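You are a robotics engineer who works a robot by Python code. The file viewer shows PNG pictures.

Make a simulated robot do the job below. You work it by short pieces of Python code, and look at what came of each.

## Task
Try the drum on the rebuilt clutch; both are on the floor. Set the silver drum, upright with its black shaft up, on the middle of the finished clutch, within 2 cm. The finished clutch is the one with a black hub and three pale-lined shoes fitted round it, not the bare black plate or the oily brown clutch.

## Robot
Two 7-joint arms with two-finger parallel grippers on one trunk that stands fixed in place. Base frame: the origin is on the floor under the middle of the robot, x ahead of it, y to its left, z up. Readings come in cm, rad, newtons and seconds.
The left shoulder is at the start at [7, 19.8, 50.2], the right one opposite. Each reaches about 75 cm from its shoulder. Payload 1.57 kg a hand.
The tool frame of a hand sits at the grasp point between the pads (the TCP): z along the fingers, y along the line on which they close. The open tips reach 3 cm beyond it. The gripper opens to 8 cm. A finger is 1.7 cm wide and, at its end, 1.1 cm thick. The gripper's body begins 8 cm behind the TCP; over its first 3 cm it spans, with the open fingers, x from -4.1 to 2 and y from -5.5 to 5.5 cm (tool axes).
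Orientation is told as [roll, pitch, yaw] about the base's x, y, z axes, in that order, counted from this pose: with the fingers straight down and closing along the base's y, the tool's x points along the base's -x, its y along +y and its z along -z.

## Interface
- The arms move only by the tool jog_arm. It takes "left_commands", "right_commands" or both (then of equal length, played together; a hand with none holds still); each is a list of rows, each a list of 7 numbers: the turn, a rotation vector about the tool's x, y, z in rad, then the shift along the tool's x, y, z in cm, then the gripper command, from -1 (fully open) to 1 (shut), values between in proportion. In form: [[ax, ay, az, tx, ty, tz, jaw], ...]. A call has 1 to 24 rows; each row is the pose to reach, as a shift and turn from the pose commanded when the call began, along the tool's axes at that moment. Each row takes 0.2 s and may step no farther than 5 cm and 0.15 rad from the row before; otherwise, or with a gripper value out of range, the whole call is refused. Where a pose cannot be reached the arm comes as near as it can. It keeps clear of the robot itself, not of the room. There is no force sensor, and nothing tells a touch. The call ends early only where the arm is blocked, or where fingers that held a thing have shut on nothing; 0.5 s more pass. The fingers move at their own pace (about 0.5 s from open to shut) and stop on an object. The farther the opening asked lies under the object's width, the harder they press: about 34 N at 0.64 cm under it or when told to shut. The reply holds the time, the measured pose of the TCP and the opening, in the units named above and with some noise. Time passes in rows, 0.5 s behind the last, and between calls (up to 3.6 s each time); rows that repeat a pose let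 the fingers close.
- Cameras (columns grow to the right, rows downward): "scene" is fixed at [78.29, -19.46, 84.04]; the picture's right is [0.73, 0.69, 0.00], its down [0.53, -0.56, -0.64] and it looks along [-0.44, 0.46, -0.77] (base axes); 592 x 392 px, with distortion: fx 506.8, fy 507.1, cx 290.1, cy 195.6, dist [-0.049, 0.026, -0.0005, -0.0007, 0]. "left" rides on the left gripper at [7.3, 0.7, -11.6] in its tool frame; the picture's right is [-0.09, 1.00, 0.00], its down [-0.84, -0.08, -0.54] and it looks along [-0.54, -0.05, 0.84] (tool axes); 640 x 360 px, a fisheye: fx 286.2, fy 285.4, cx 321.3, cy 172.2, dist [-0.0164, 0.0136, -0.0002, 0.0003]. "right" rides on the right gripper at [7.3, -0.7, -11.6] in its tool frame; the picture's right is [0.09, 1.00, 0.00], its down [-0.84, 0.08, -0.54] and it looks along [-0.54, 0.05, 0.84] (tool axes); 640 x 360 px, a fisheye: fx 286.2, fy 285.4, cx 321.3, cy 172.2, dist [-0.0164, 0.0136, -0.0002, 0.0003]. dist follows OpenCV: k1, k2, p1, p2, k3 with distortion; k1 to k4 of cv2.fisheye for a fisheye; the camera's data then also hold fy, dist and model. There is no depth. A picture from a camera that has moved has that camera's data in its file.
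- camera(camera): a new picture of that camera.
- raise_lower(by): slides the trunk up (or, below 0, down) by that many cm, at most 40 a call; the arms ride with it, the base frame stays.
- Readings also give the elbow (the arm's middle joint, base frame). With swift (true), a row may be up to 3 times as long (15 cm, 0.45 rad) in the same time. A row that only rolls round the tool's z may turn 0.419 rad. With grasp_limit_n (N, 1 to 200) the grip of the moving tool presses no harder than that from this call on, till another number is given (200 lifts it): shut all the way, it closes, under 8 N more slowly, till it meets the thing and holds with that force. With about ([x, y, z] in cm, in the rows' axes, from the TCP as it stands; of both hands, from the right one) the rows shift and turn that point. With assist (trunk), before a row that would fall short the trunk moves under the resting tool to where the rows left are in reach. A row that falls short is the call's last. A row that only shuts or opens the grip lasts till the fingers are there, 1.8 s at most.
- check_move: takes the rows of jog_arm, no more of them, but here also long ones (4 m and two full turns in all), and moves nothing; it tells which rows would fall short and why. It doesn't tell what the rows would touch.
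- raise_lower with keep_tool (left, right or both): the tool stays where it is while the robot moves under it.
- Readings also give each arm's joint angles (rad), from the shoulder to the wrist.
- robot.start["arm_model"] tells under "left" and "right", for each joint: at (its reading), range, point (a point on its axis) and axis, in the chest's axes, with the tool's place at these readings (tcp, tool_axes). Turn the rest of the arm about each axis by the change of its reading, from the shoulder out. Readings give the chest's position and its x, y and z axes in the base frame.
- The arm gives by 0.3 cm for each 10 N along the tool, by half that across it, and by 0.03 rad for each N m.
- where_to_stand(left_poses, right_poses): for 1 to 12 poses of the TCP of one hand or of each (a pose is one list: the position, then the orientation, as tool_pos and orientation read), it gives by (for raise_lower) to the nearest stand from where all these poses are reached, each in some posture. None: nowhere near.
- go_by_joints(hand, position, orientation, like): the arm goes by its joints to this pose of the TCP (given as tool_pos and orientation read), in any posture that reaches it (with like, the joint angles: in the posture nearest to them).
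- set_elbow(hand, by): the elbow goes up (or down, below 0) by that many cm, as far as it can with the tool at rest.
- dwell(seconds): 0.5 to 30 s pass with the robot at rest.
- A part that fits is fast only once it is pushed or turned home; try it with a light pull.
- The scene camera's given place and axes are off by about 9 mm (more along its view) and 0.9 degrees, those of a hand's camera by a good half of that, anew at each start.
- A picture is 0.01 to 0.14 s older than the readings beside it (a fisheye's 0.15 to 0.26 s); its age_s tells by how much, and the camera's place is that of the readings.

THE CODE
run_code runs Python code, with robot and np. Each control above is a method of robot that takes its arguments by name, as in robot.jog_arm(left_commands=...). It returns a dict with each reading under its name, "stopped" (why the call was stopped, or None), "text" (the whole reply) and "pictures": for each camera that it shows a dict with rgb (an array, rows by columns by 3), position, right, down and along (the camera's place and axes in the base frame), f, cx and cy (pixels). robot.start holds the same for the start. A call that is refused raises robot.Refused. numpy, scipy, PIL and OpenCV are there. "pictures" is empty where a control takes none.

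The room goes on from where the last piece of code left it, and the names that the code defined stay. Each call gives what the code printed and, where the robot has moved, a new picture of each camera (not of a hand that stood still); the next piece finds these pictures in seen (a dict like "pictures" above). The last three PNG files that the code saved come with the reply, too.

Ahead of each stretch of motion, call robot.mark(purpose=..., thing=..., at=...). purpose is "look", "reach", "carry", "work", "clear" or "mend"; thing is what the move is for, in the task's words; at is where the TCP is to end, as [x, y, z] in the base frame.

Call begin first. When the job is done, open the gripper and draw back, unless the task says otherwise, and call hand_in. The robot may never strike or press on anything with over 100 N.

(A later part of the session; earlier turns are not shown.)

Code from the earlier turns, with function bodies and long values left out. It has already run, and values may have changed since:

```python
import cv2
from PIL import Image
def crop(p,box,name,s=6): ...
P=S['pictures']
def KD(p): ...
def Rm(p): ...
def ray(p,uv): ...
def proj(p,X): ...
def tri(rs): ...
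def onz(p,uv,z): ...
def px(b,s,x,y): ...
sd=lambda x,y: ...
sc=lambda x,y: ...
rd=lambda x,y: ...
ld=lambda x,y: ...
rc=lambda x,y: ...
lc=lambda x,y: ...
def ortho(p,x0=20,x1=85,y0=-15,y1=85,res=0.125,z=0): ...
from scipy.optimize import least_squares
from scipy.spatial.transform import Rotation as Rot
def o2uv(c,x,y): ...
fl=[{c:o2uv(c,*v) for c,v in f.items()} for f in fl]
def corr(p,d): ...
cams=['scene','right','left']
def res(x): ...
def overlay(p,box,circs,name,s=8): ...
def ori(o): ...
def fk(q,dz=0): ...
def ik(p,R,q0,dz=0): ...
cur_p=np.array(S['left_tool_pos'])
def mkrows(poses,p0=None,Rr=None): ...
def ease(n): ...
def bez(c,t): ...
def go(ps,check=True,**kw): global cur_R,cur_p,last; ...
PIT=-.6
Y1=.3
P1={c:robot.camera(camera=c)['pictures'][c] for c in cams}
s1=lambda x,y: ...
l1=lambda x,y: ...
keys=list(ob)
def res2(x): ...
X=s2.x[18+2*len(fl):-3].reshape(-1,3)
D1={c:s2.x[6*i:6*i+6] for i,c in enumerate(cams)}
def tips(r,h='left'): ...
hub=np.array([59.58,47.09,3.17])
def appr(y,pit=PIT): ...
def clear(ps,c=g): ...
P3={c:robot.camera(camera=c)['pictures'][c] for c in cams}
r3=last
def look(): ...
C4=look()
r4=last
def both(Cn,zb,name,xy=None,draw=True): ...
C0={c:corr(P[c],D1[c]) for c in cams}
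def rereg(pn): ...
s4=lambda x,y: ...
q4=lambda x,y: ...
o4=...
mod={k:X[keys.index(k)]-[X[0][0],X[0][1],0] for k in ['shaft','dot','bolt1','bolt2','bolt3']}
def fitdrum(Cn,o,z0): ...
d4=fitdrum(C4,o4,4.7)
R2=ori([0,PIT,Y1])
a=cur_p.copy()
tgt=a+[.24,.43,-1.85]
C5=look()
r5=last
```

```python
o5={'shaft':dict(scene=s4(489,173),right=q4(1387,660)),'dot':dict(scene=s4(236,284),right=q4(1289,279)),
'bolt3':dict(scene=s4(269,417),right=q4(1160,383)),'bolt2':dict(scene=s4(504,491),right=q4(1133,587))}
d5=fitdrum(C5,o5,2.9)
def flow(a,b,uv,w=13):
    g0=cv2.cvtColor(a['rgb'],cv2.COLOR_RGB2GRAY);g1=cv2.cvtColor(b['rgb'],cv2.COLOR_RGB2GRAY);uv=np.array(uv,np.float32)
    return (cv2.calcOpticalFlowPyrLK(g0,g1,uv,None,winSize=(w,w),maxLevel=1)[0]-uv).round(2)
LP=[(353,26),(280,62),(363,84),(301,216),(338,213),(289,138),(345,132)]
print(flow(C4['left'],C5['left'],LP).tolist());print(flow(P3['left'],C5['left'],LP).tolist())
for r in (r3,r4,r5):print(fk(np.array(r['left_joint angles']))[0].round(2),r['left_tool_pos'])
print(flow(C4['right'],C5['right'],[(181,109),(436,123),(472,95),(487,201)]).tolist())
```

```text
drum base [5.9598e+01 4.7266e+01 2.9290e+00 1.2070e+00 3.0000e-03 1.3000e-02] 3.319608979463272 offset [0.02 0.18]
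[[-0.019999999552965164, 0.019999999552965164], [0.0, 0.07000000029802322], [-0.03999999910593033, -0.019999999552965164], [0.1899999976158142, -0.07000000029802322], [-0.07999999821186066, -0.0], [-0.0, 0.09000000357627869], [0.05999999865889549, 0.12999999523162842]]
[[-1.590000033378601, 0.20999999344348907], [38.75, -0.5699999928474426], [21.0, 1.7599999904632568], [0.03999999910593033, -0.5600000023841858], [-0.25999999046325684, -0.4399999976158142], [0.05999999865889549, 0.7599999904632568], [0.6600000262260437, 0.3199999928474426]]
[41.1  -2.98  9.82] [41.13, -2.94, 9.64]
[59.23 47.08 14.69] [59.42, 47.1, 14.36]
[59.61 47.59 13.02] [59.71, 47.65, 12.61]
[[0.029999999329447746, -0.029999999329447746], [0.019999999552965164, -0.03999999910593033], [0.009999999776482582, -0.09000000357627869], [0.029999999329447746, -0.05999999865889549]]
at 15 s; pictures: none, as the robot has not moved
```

```python
a=cur_p.copy();tgt=a+[-.02,-.13,-.55]
robot.mark(purpose='carry',thing='silver drum onto the finished clutch',at=tgt.tolist())
go([(a+[-.02,-.13,-.25],R2,1),(tgt,R2,1)])
C6=look();r6=last
both(C6,2.38,'a.png');both(C6,2.8,'b.png',draw=False)
print(flow(C5['left'],C6['left'],LP).round(2))
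for c in('scene','right'):
    print(c,flow(C5[c],C6[c],[v[c] for v in o5.values()]),'free would be',(proj(C5[c],d5[:3]+[0,0,4]+tgt-a)-proj(C5[c],d5[:3]+[0,0,4])).round(2))
```

```text
t: 16.1
left_tool_pos: [59.66, 47.4, 12.02]
left_orientation: [-0.003, -0.597, 0.304]
left_grip_width: 2.82
left_joint angles: [0.77, 0.853, -0.995, 0.986, 0.881, -0.689, 0.532]
left_elbow: [20.45, 37.14, 38.53]
right_tool_pos: [50.41, 3.81, 36.45]
right_orientation: [-0.004, 0.004, 0.001]
right_grip_width: 8.0
right_joint angles: [1.45, 0.023, -1.148, 1.265, 1.314, -1.927, 1.169]
right_elbow: [31.84, -18.03, 48.22]
left joints allow a turn about the tool's z of: [3.84, -3.316]
trunk travel left (down, up): [-7.6, 86.4]
chest position: [0.24, 0.11, 50.19]
chest axes: [[1.0, 0.0, -0.0045], [0.0, 1.0, -0.0025], [0.0045, 0.0025, 1.0]]
[[ 0.14 -0.  ]
 [ 0.09  0.21]
 [ 0.23  0.32]
 [ 0.09 -0.04]
 [-0.18  0.03]
 [-0.05 -0.31]
 [-0.15 -0.16]]
scene [[-1.51  2.62]
 [-0.91  2.12]
 [-1.54  2.34]
 [-1.57  2.02]] free would be [[-1.12  2.09]]
right [[-2.06 -2.56]
 [-2.09 -1.89]
 [-2.13 -2.12]
 [-2.06 -2.04]] free would be [[-1.86 -1.48]]
at 16 s; pictures: scene, left, a.png, b.png
```

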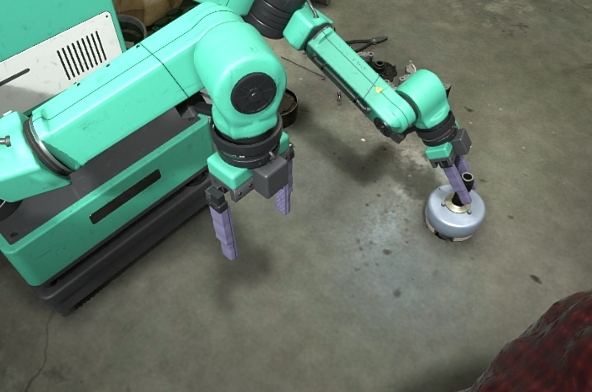

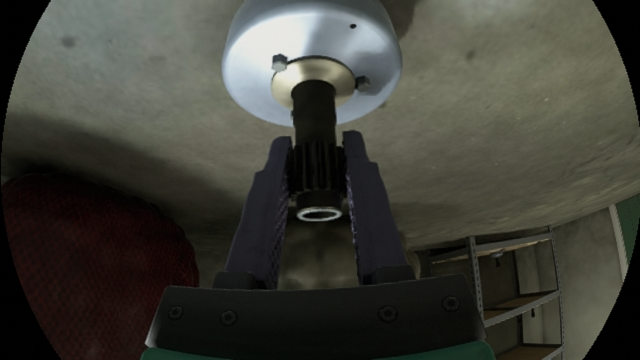

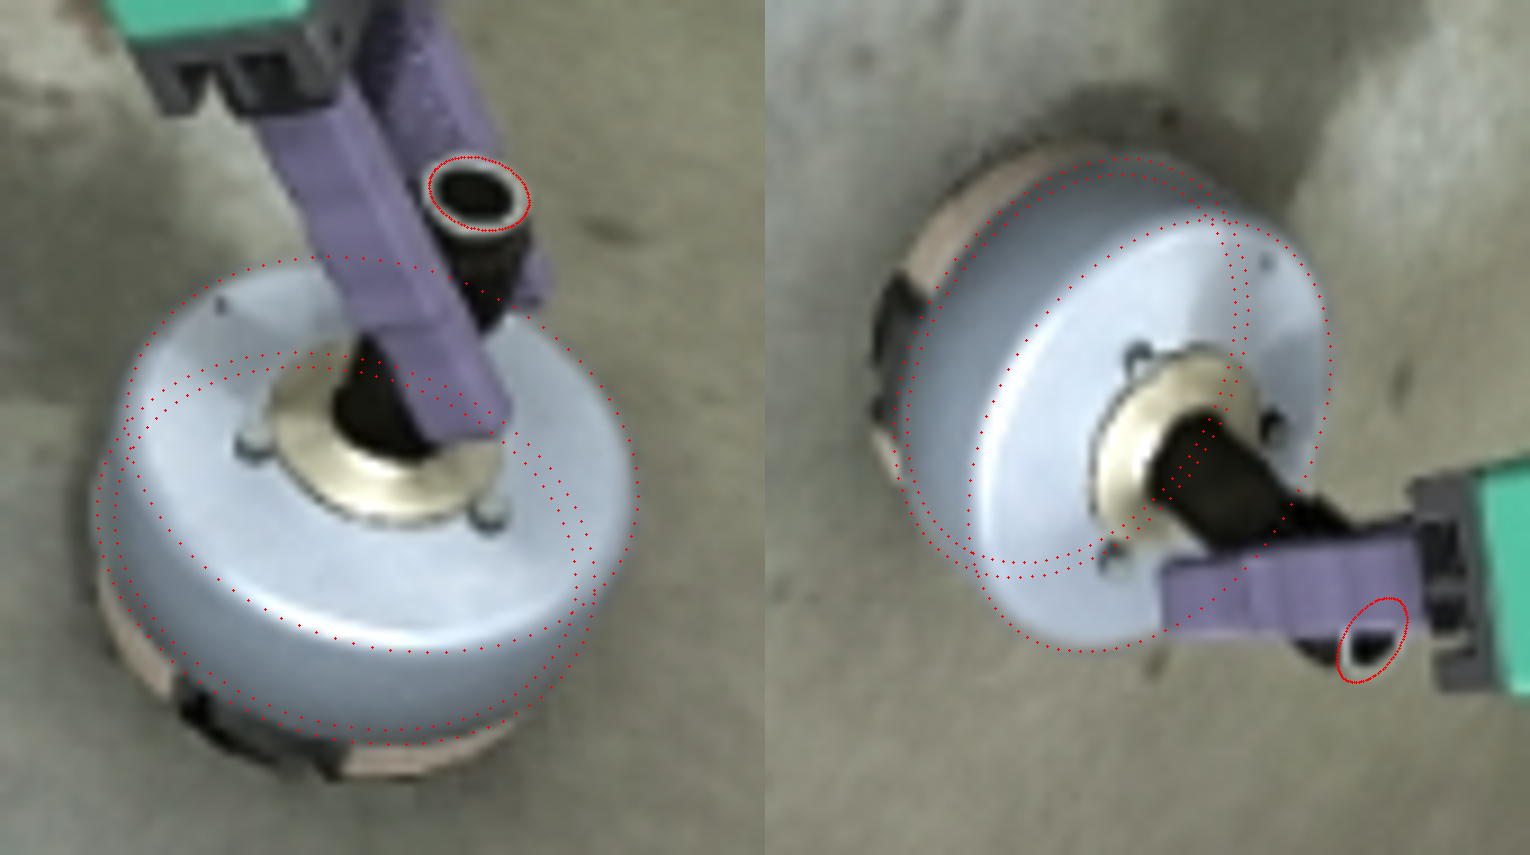

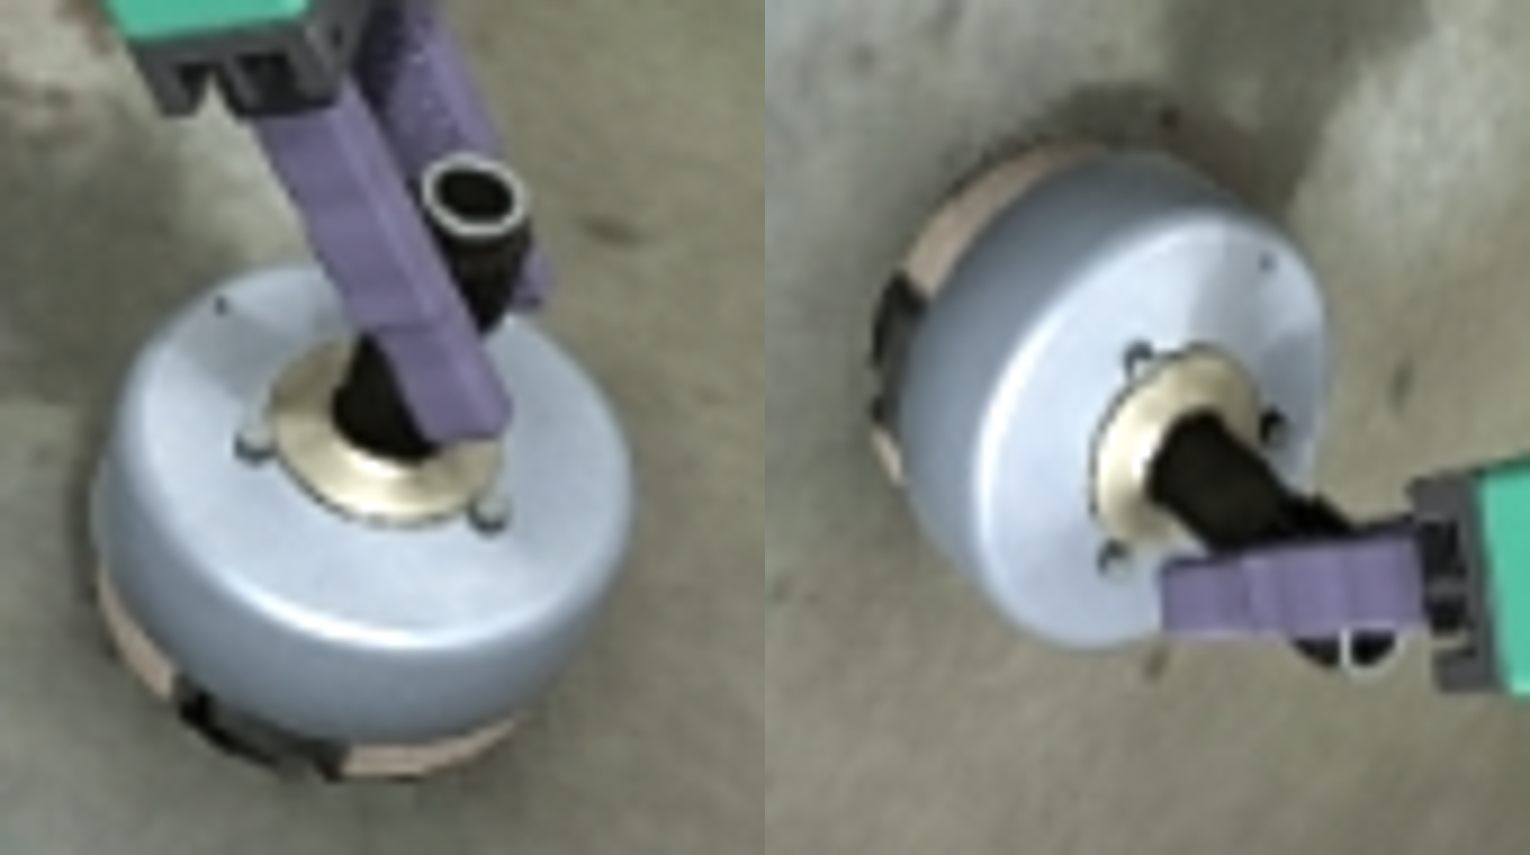

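```python
def track(Ca,Cb,o):
    return {k:{c:tuple(np.array(uv)+flow(Ca[c],Cb[c],[uv])[0]) for c,uv in v.items()} for k,v in o.items()}
o6=track(C5,C6,o5);d6=fitdrum(C6,o6,2.3)
a=cur_p.copy();tgt=a+[.06,.04,-.55]
robot.mark(purpose='carry',thing='silver drum onto the finished clutch',at=tgt.tolist())
go([(a+[.06,.04,-.25],R2,1),(tgt,R2,1)])
C7=look();r7=last
o7=track(C6,C7,o6);d7=fitdrum(C7,o7,1.8)
both(C7,1.8,'a.png')
print(flow(C6['left'],C7['left'],LP).round(2))
```

```text
drum base [5.9538e+01 4.7207e+01 2.2280e+00 1.1980e+00 0.0000e+00 1.4000e-02] 4.042476068200649 offset [-0.04  0.12]
t: 16.8
left_tool_pos: [59.76, 47.28, 11.2]
left_orientation: [-0.005, -0.597, 0.304]
left_grip_width: 2.82
left_joint angles: [0.77, 0.833, -0.998, 0.951, 0.881, -0.672, 0.522]
left_elbow: [21.04, 36.37, 38.12]
right_tool_pos: [50.41, 3.81, 36.45]
right_orientation: [-0.004, 0.004, 0.001]
right_grip_width: 8.0
right_joint angles: [1.45, 0.023, -1.148, 1.265, 1.314, -1.927, 1.169]
right_elbow: [31.84, -18.03, 48.22]
left joints allow a turn about the tool's z of: [3.84, -3.316]
trunk travel left (down, up): [-7.6, 86.4]
chest position: [0.25, 0.11, 50.19]
chest axes: [[1.0, 0.0, -0.0045], [0.0, 1.0, -0.0025], [0.0045, 0.0025, 1.0]]
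drum base [ 5.9630e+01  4.7304e+01  1.5850e+00  1.1950e+00 -0.0000e+00  2.0000e-02] 6.405183429105691 offset [0.05 0.21]
[[-0.08  0.03]
 [-0.02  0.02]
 [-0.05 -0.02]
 [ 0.   -0.02]
 [-0.04  0.  ]
 [ 0.01  0.02]
 [ 0.05  0.06]]
at 17 s; pictures: scene, left, a.png
```

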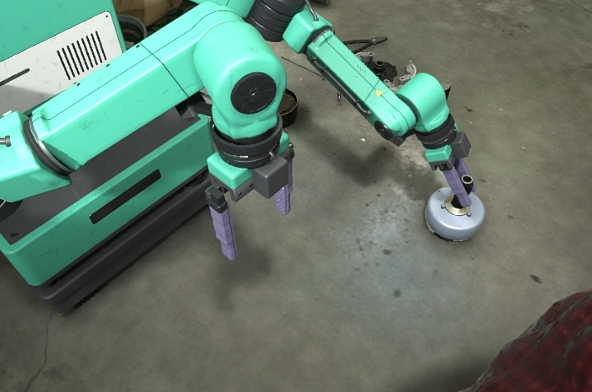

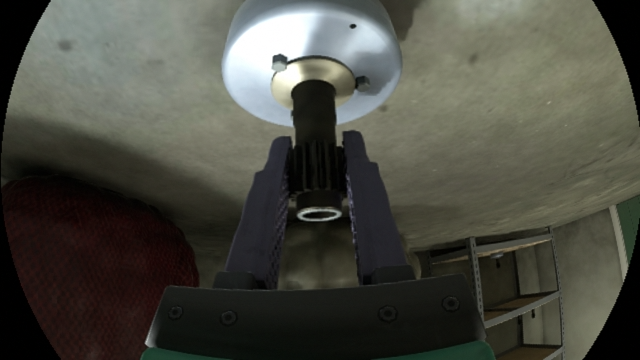

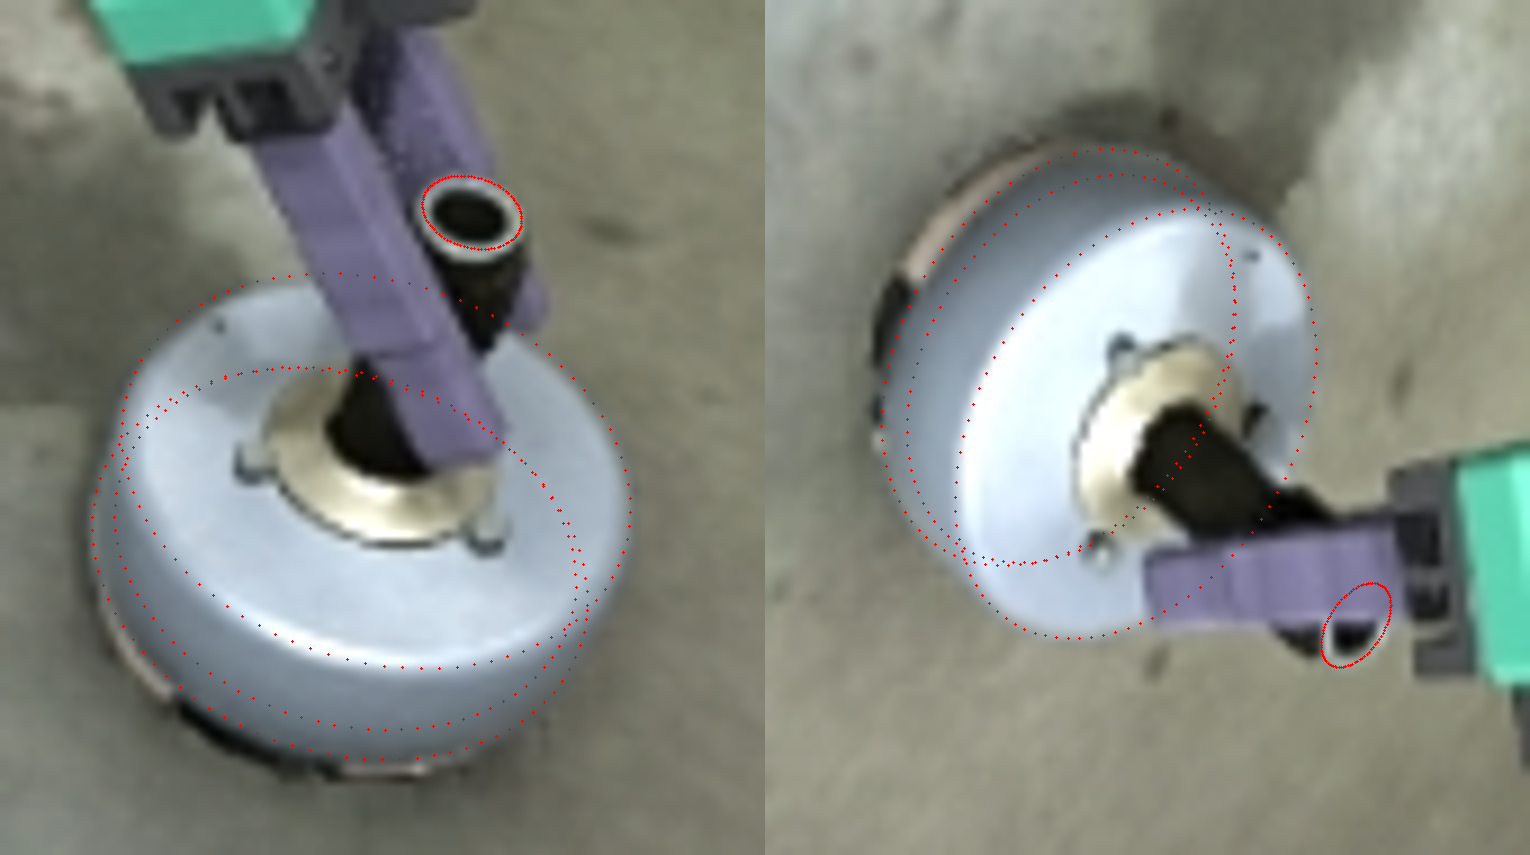

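```python
a=cur_p.copy();tgt=a+[0,0,-1.1]
robot.mark(purpose='carry',thing='silver drum onto the finished clutch',at=tgt.tolist())
go([(a+(tgt-a)*t,R2,1) for t in (.3,.6,.85,1)])
C8=look();r8=last
both(C8,.5,'a.png')
o8=track(C7,C8,o7);d8=fitdrum(C8,o8,.5)
print(flow(C7['left'],C8['left'],LP).round(2),cur_p)
```

```text
t: 18.0
left_tool_pos: [59.64, 47.49, 10.16]
left_orientation: [-0.005, -0.597, 0.304]
left_grip_width: 2.82
left_joint angles: [0.77, 0.801, -1.004, 0.895, 0.89, -0.642, 0.499]
left_elbow: [21.45, 35.84, 37.45]
right_tool_pos: [50.41, 3.81, 36.45]
right_orientation: [-0.004, 0.004, 0.001]
right_grip_width: 8.0
right_joint angles: [1.45, 0.023, -1.148, 1.265, 1.314, -1.927, 1.169]
right_elbow: [31.84, -18.03, 48.22]
left joints allow a turn about the tool's z of: [3.84, -3.142]
trunk travel left (down, up): [-7.6, 86.4]
chest position: [0.24, 0.11, 50.19]
chest axes: [[1.0, 0.0, -0.0045], [0.0, 1.0, -0.0025], [0.0045, 0.0025, 1.0]]
drum base [ 5.9726e+01  4.7174e+01  5.9600e-01  1.1630e+00 -1.0000e-02  2.1000e-02] 8.337667773683435 offset [0.15 0.08]
[[-0.12 -0.03]
 [-0.02 -0.01]
 [-0.01 -0.04]
 [ 0.02 -0.04]
 [ 0.02 -0.04]
 [ 0.01  0.13]
 [ 0.15  0.14]] [59.86 47.43 10.15]
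at 18 s; pictures: scene, left, a.png
```

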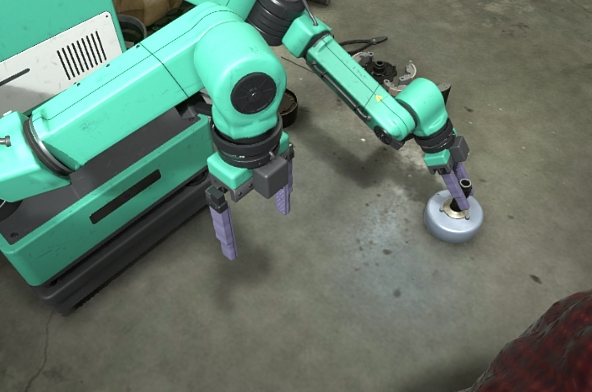

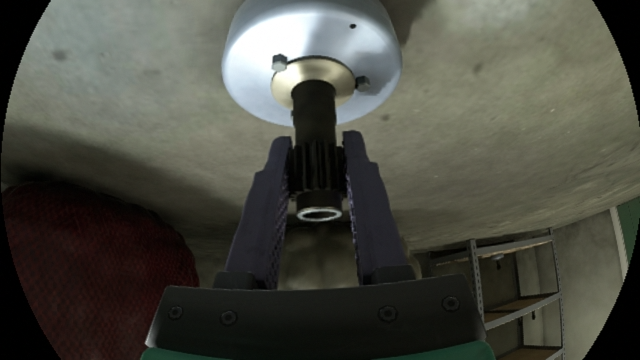

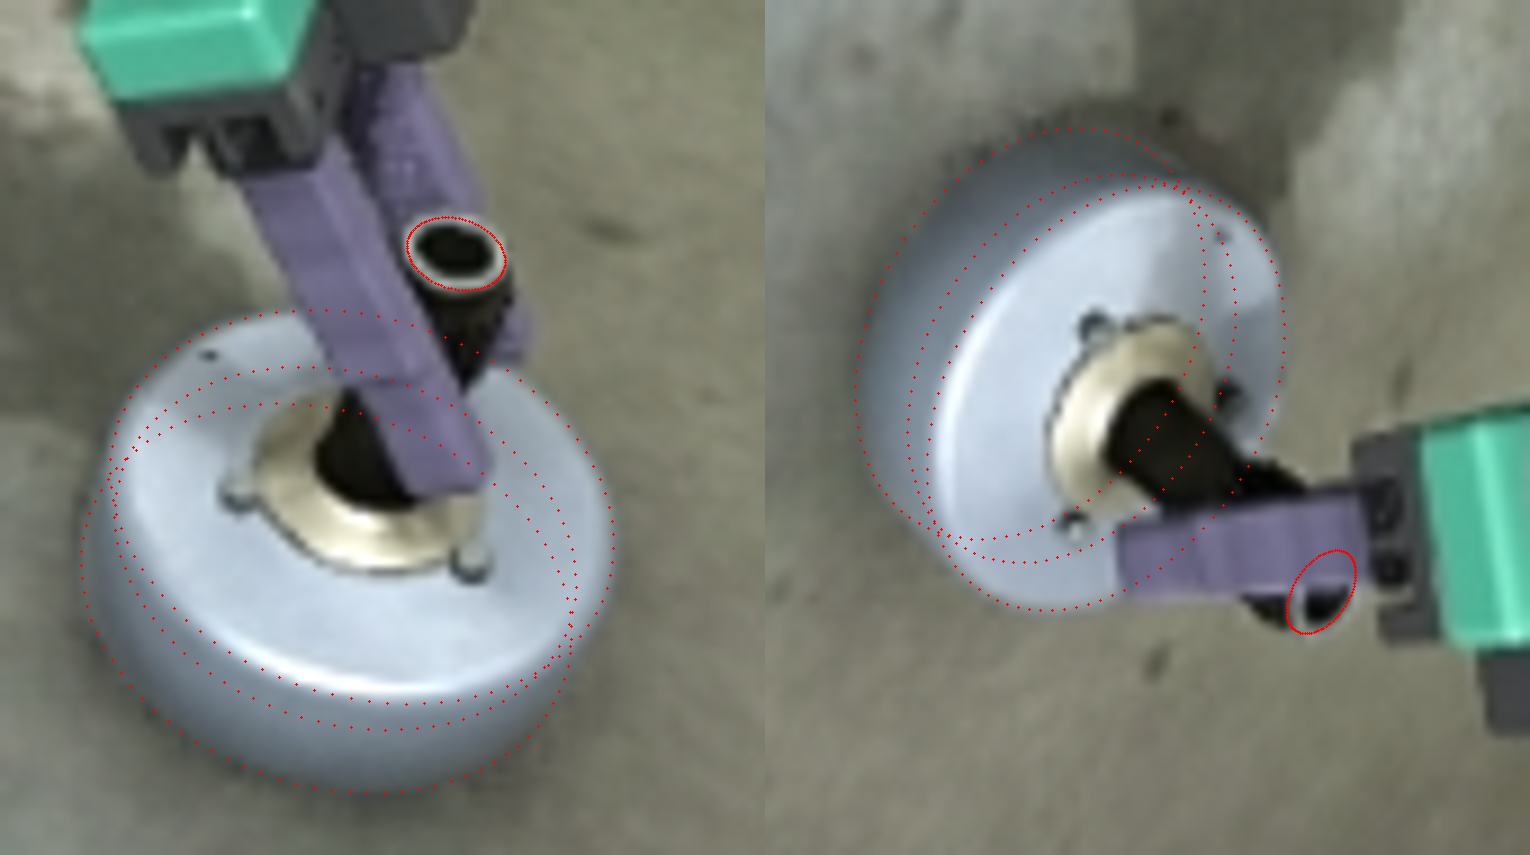

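```python
a=cur_p.copy();tgt=a+[0,0,-.65]
robot.mark(purpose='carry',thing='silver drum onto the finished clutch',at=tgt.tolist())
go([(a+(tgt-a)*t,R2,1) for t in (.45,.8,1)])
C9=look();r9=last
both(C9,0,'a.png')
o9=track(C8,C9,o8);d9=fitdrum(C9,o9,0)
print(flow(C8['left'],C9['left'],LP).round(2),cur_p)
```

```text
t: 18.8
left_tool_pos: [59.61, 47.5, 9.67]
left_orientation: [-0.003, -0.597, 0.304]
left_grip_width: 2.82
left_joint angles: [0.771, 0.782, -1.007, 0.864, 0.894, -0.627, 0.487]
left_elbow: [21.52, 35.54, 37.38]
right_tool_pos: [50.4, 3.8, 36.48]
right_orientation: [-0.002, 0.003, 0.001]
right_grip_width: 8.0
right_joint angles: [1.45, 0.023, -1.148, 1.265, 1.314, -1.927, 1.169]
right_elbow: [31.84, -18.03, 48.22]
left joints allow a turn about the tool's z of: [3.665, -3.142]
trunk travel left (down, up): [-7.6, 86.4]
chest position: [0.23, 0.09, 50.2]
chest axes: [[1.0, 0.0, -0.004], [0.0, 1.0, -0.0021], [0.004, 0.0021, 1.0]]
drum base [ 5.9670e+01  4.7267e+01  8.1000e-02  1.1590e+00 -1.1000e-02  2.2000e-02] 8.023370887936622 offset [0.09 0.18]
[[-0.03 -0.02]
 [-0.14 -0.04]
 [-0.09 -0.11]
 [-0.01  0.01]
 [ 0.05 -0.01]
 [ 0.03  0.11]
 [ 0.12  0.02]] [59.86 47.43  9.5 ]
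at 19 s; pictures: scene, left, a.png
```

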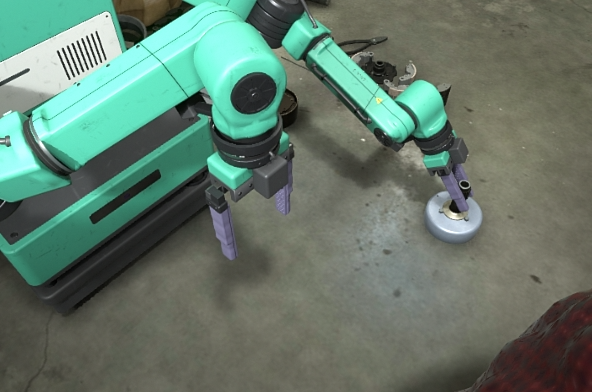

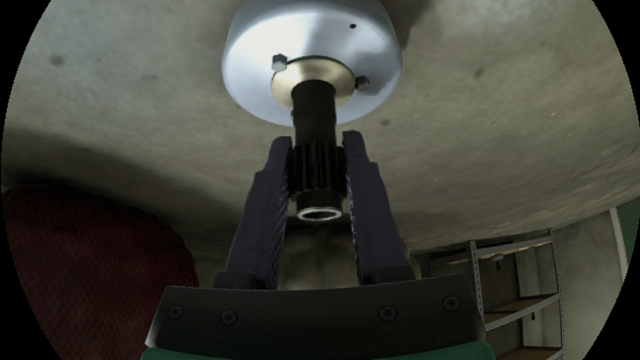

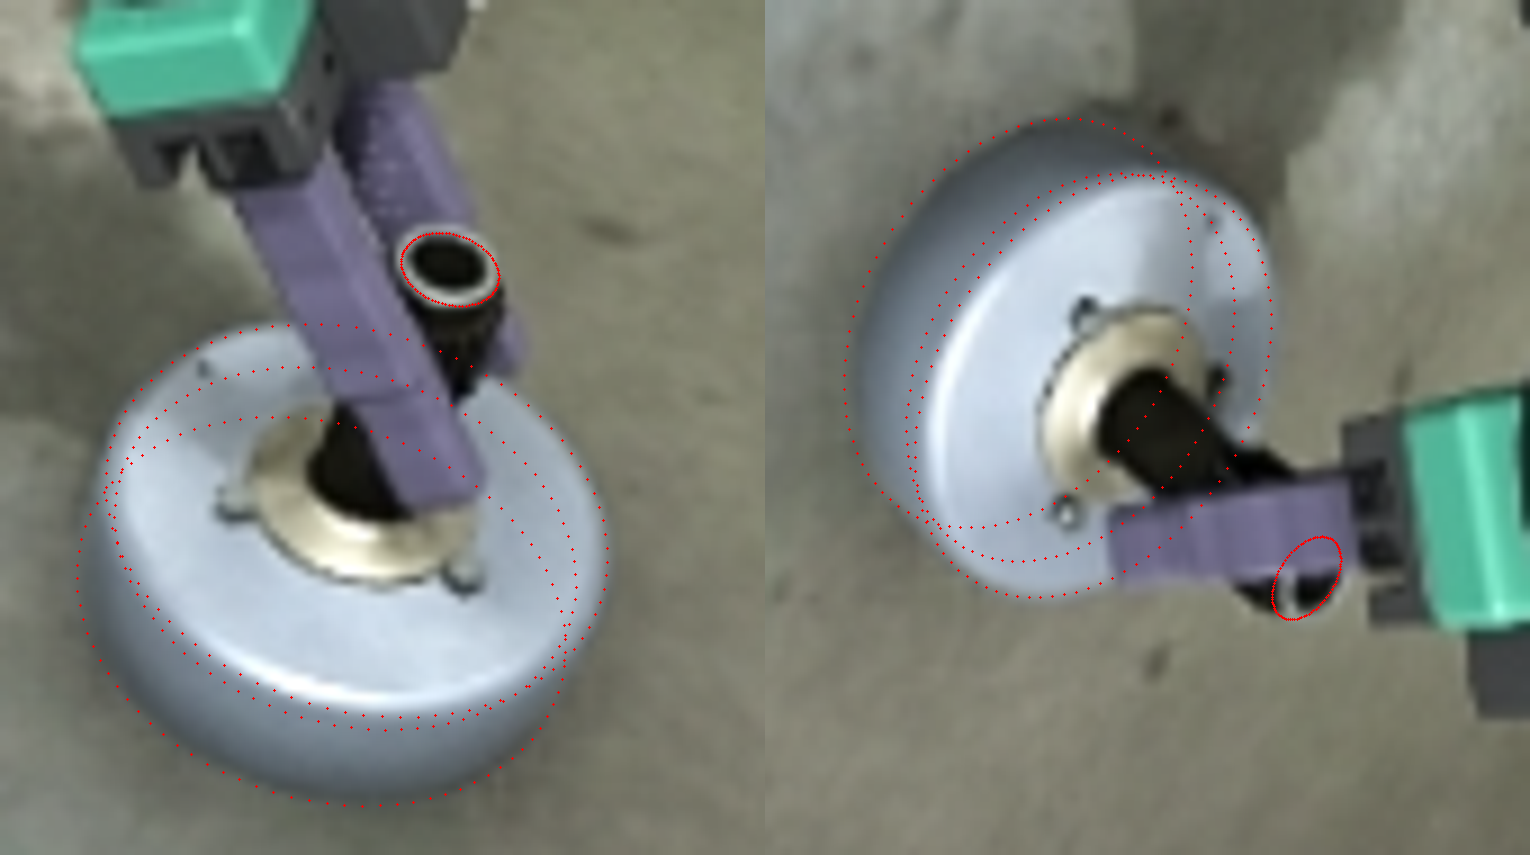

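```python
a=cur_p.copy();tgt=a-16*R2[:,2]+[0,0,2]
robot.mark(purpose='clear',thing='silver drum',at=tgt.tolist())
go([(a,R2,-1)]+[(a+(tgt-a)*t,R2,-1) for t in ease(8)])
C10=look();both(C10,.1,'a.png')
Image.fromarray(np.vstack([np.array(Image.fromarray(p['scene']['rgb']).crop((270,20,500,150)).resize((920,520),Image.BICUBIC)) for p in (P1,C10)])).save('b.png')
```

```text
t: 22.0
left_tool_pos: [51.21, 44.96, 24.71]
left_orientation: [-0.005, -0.595, 0.304]
left_grip_width: 8.0
left_joint angles: [0.567, 1.484, -0.871, 1.869, 0.929, -0.876, 0.911]
left_elbow: [10.87, 44.66, 47.55]
right_tool_pos: [50.39, 3.79, 36.49]
right_orientation: [-0.002, 0.003, 0.001]
right_grip_width: 8.0
right_joint angles: [1.45, 0.023, -1.15, 1.262, 1.314, -1.927, 1.168]
right_elbow: [31.84, -18.03, 48.22]
left joints allow a turn about the tool's z of: [3.84, -2.094]
trunk travel left (down, up): [-7.6, 86.4]
chest position: [0.14, 0.07, 50.3]
chest axes: [[1.0, 0.0, -0.0027], [0.0, 1.0, -0.0016], [0.0027, 0.0016, 1.0]]
at 22 s; pictures: scene, left, a.png, b.png
```

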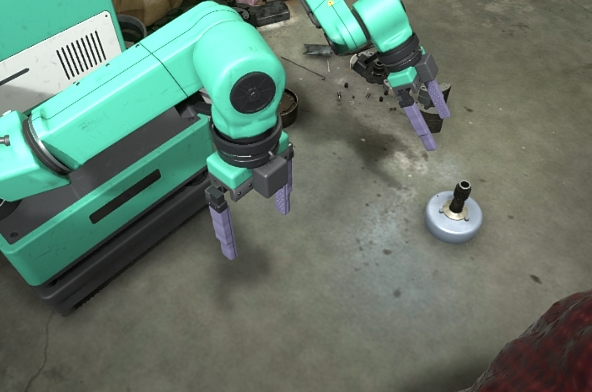

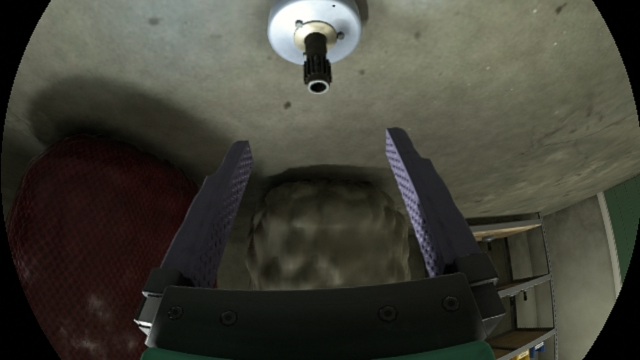

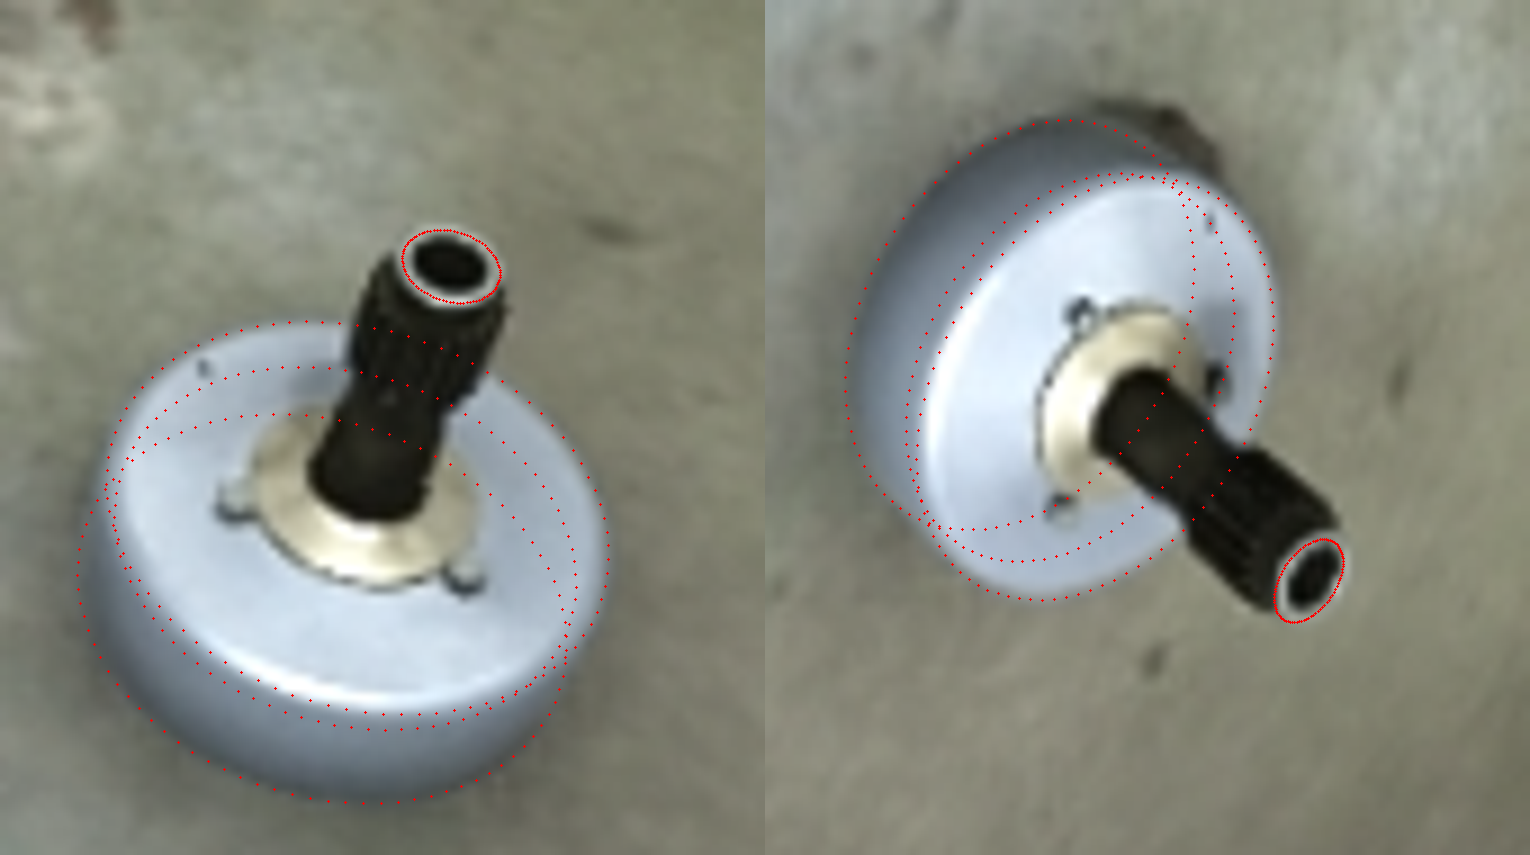

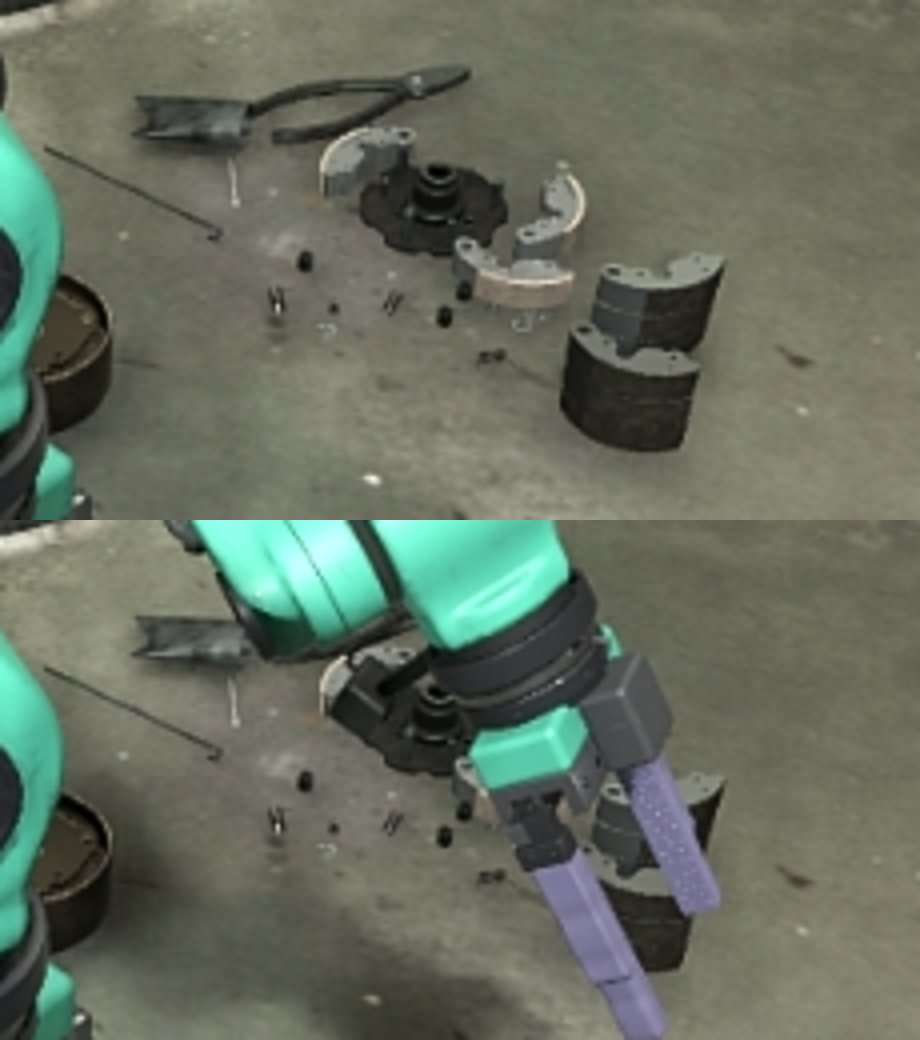

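Request:
hand_in()

```text
Handed in.
```

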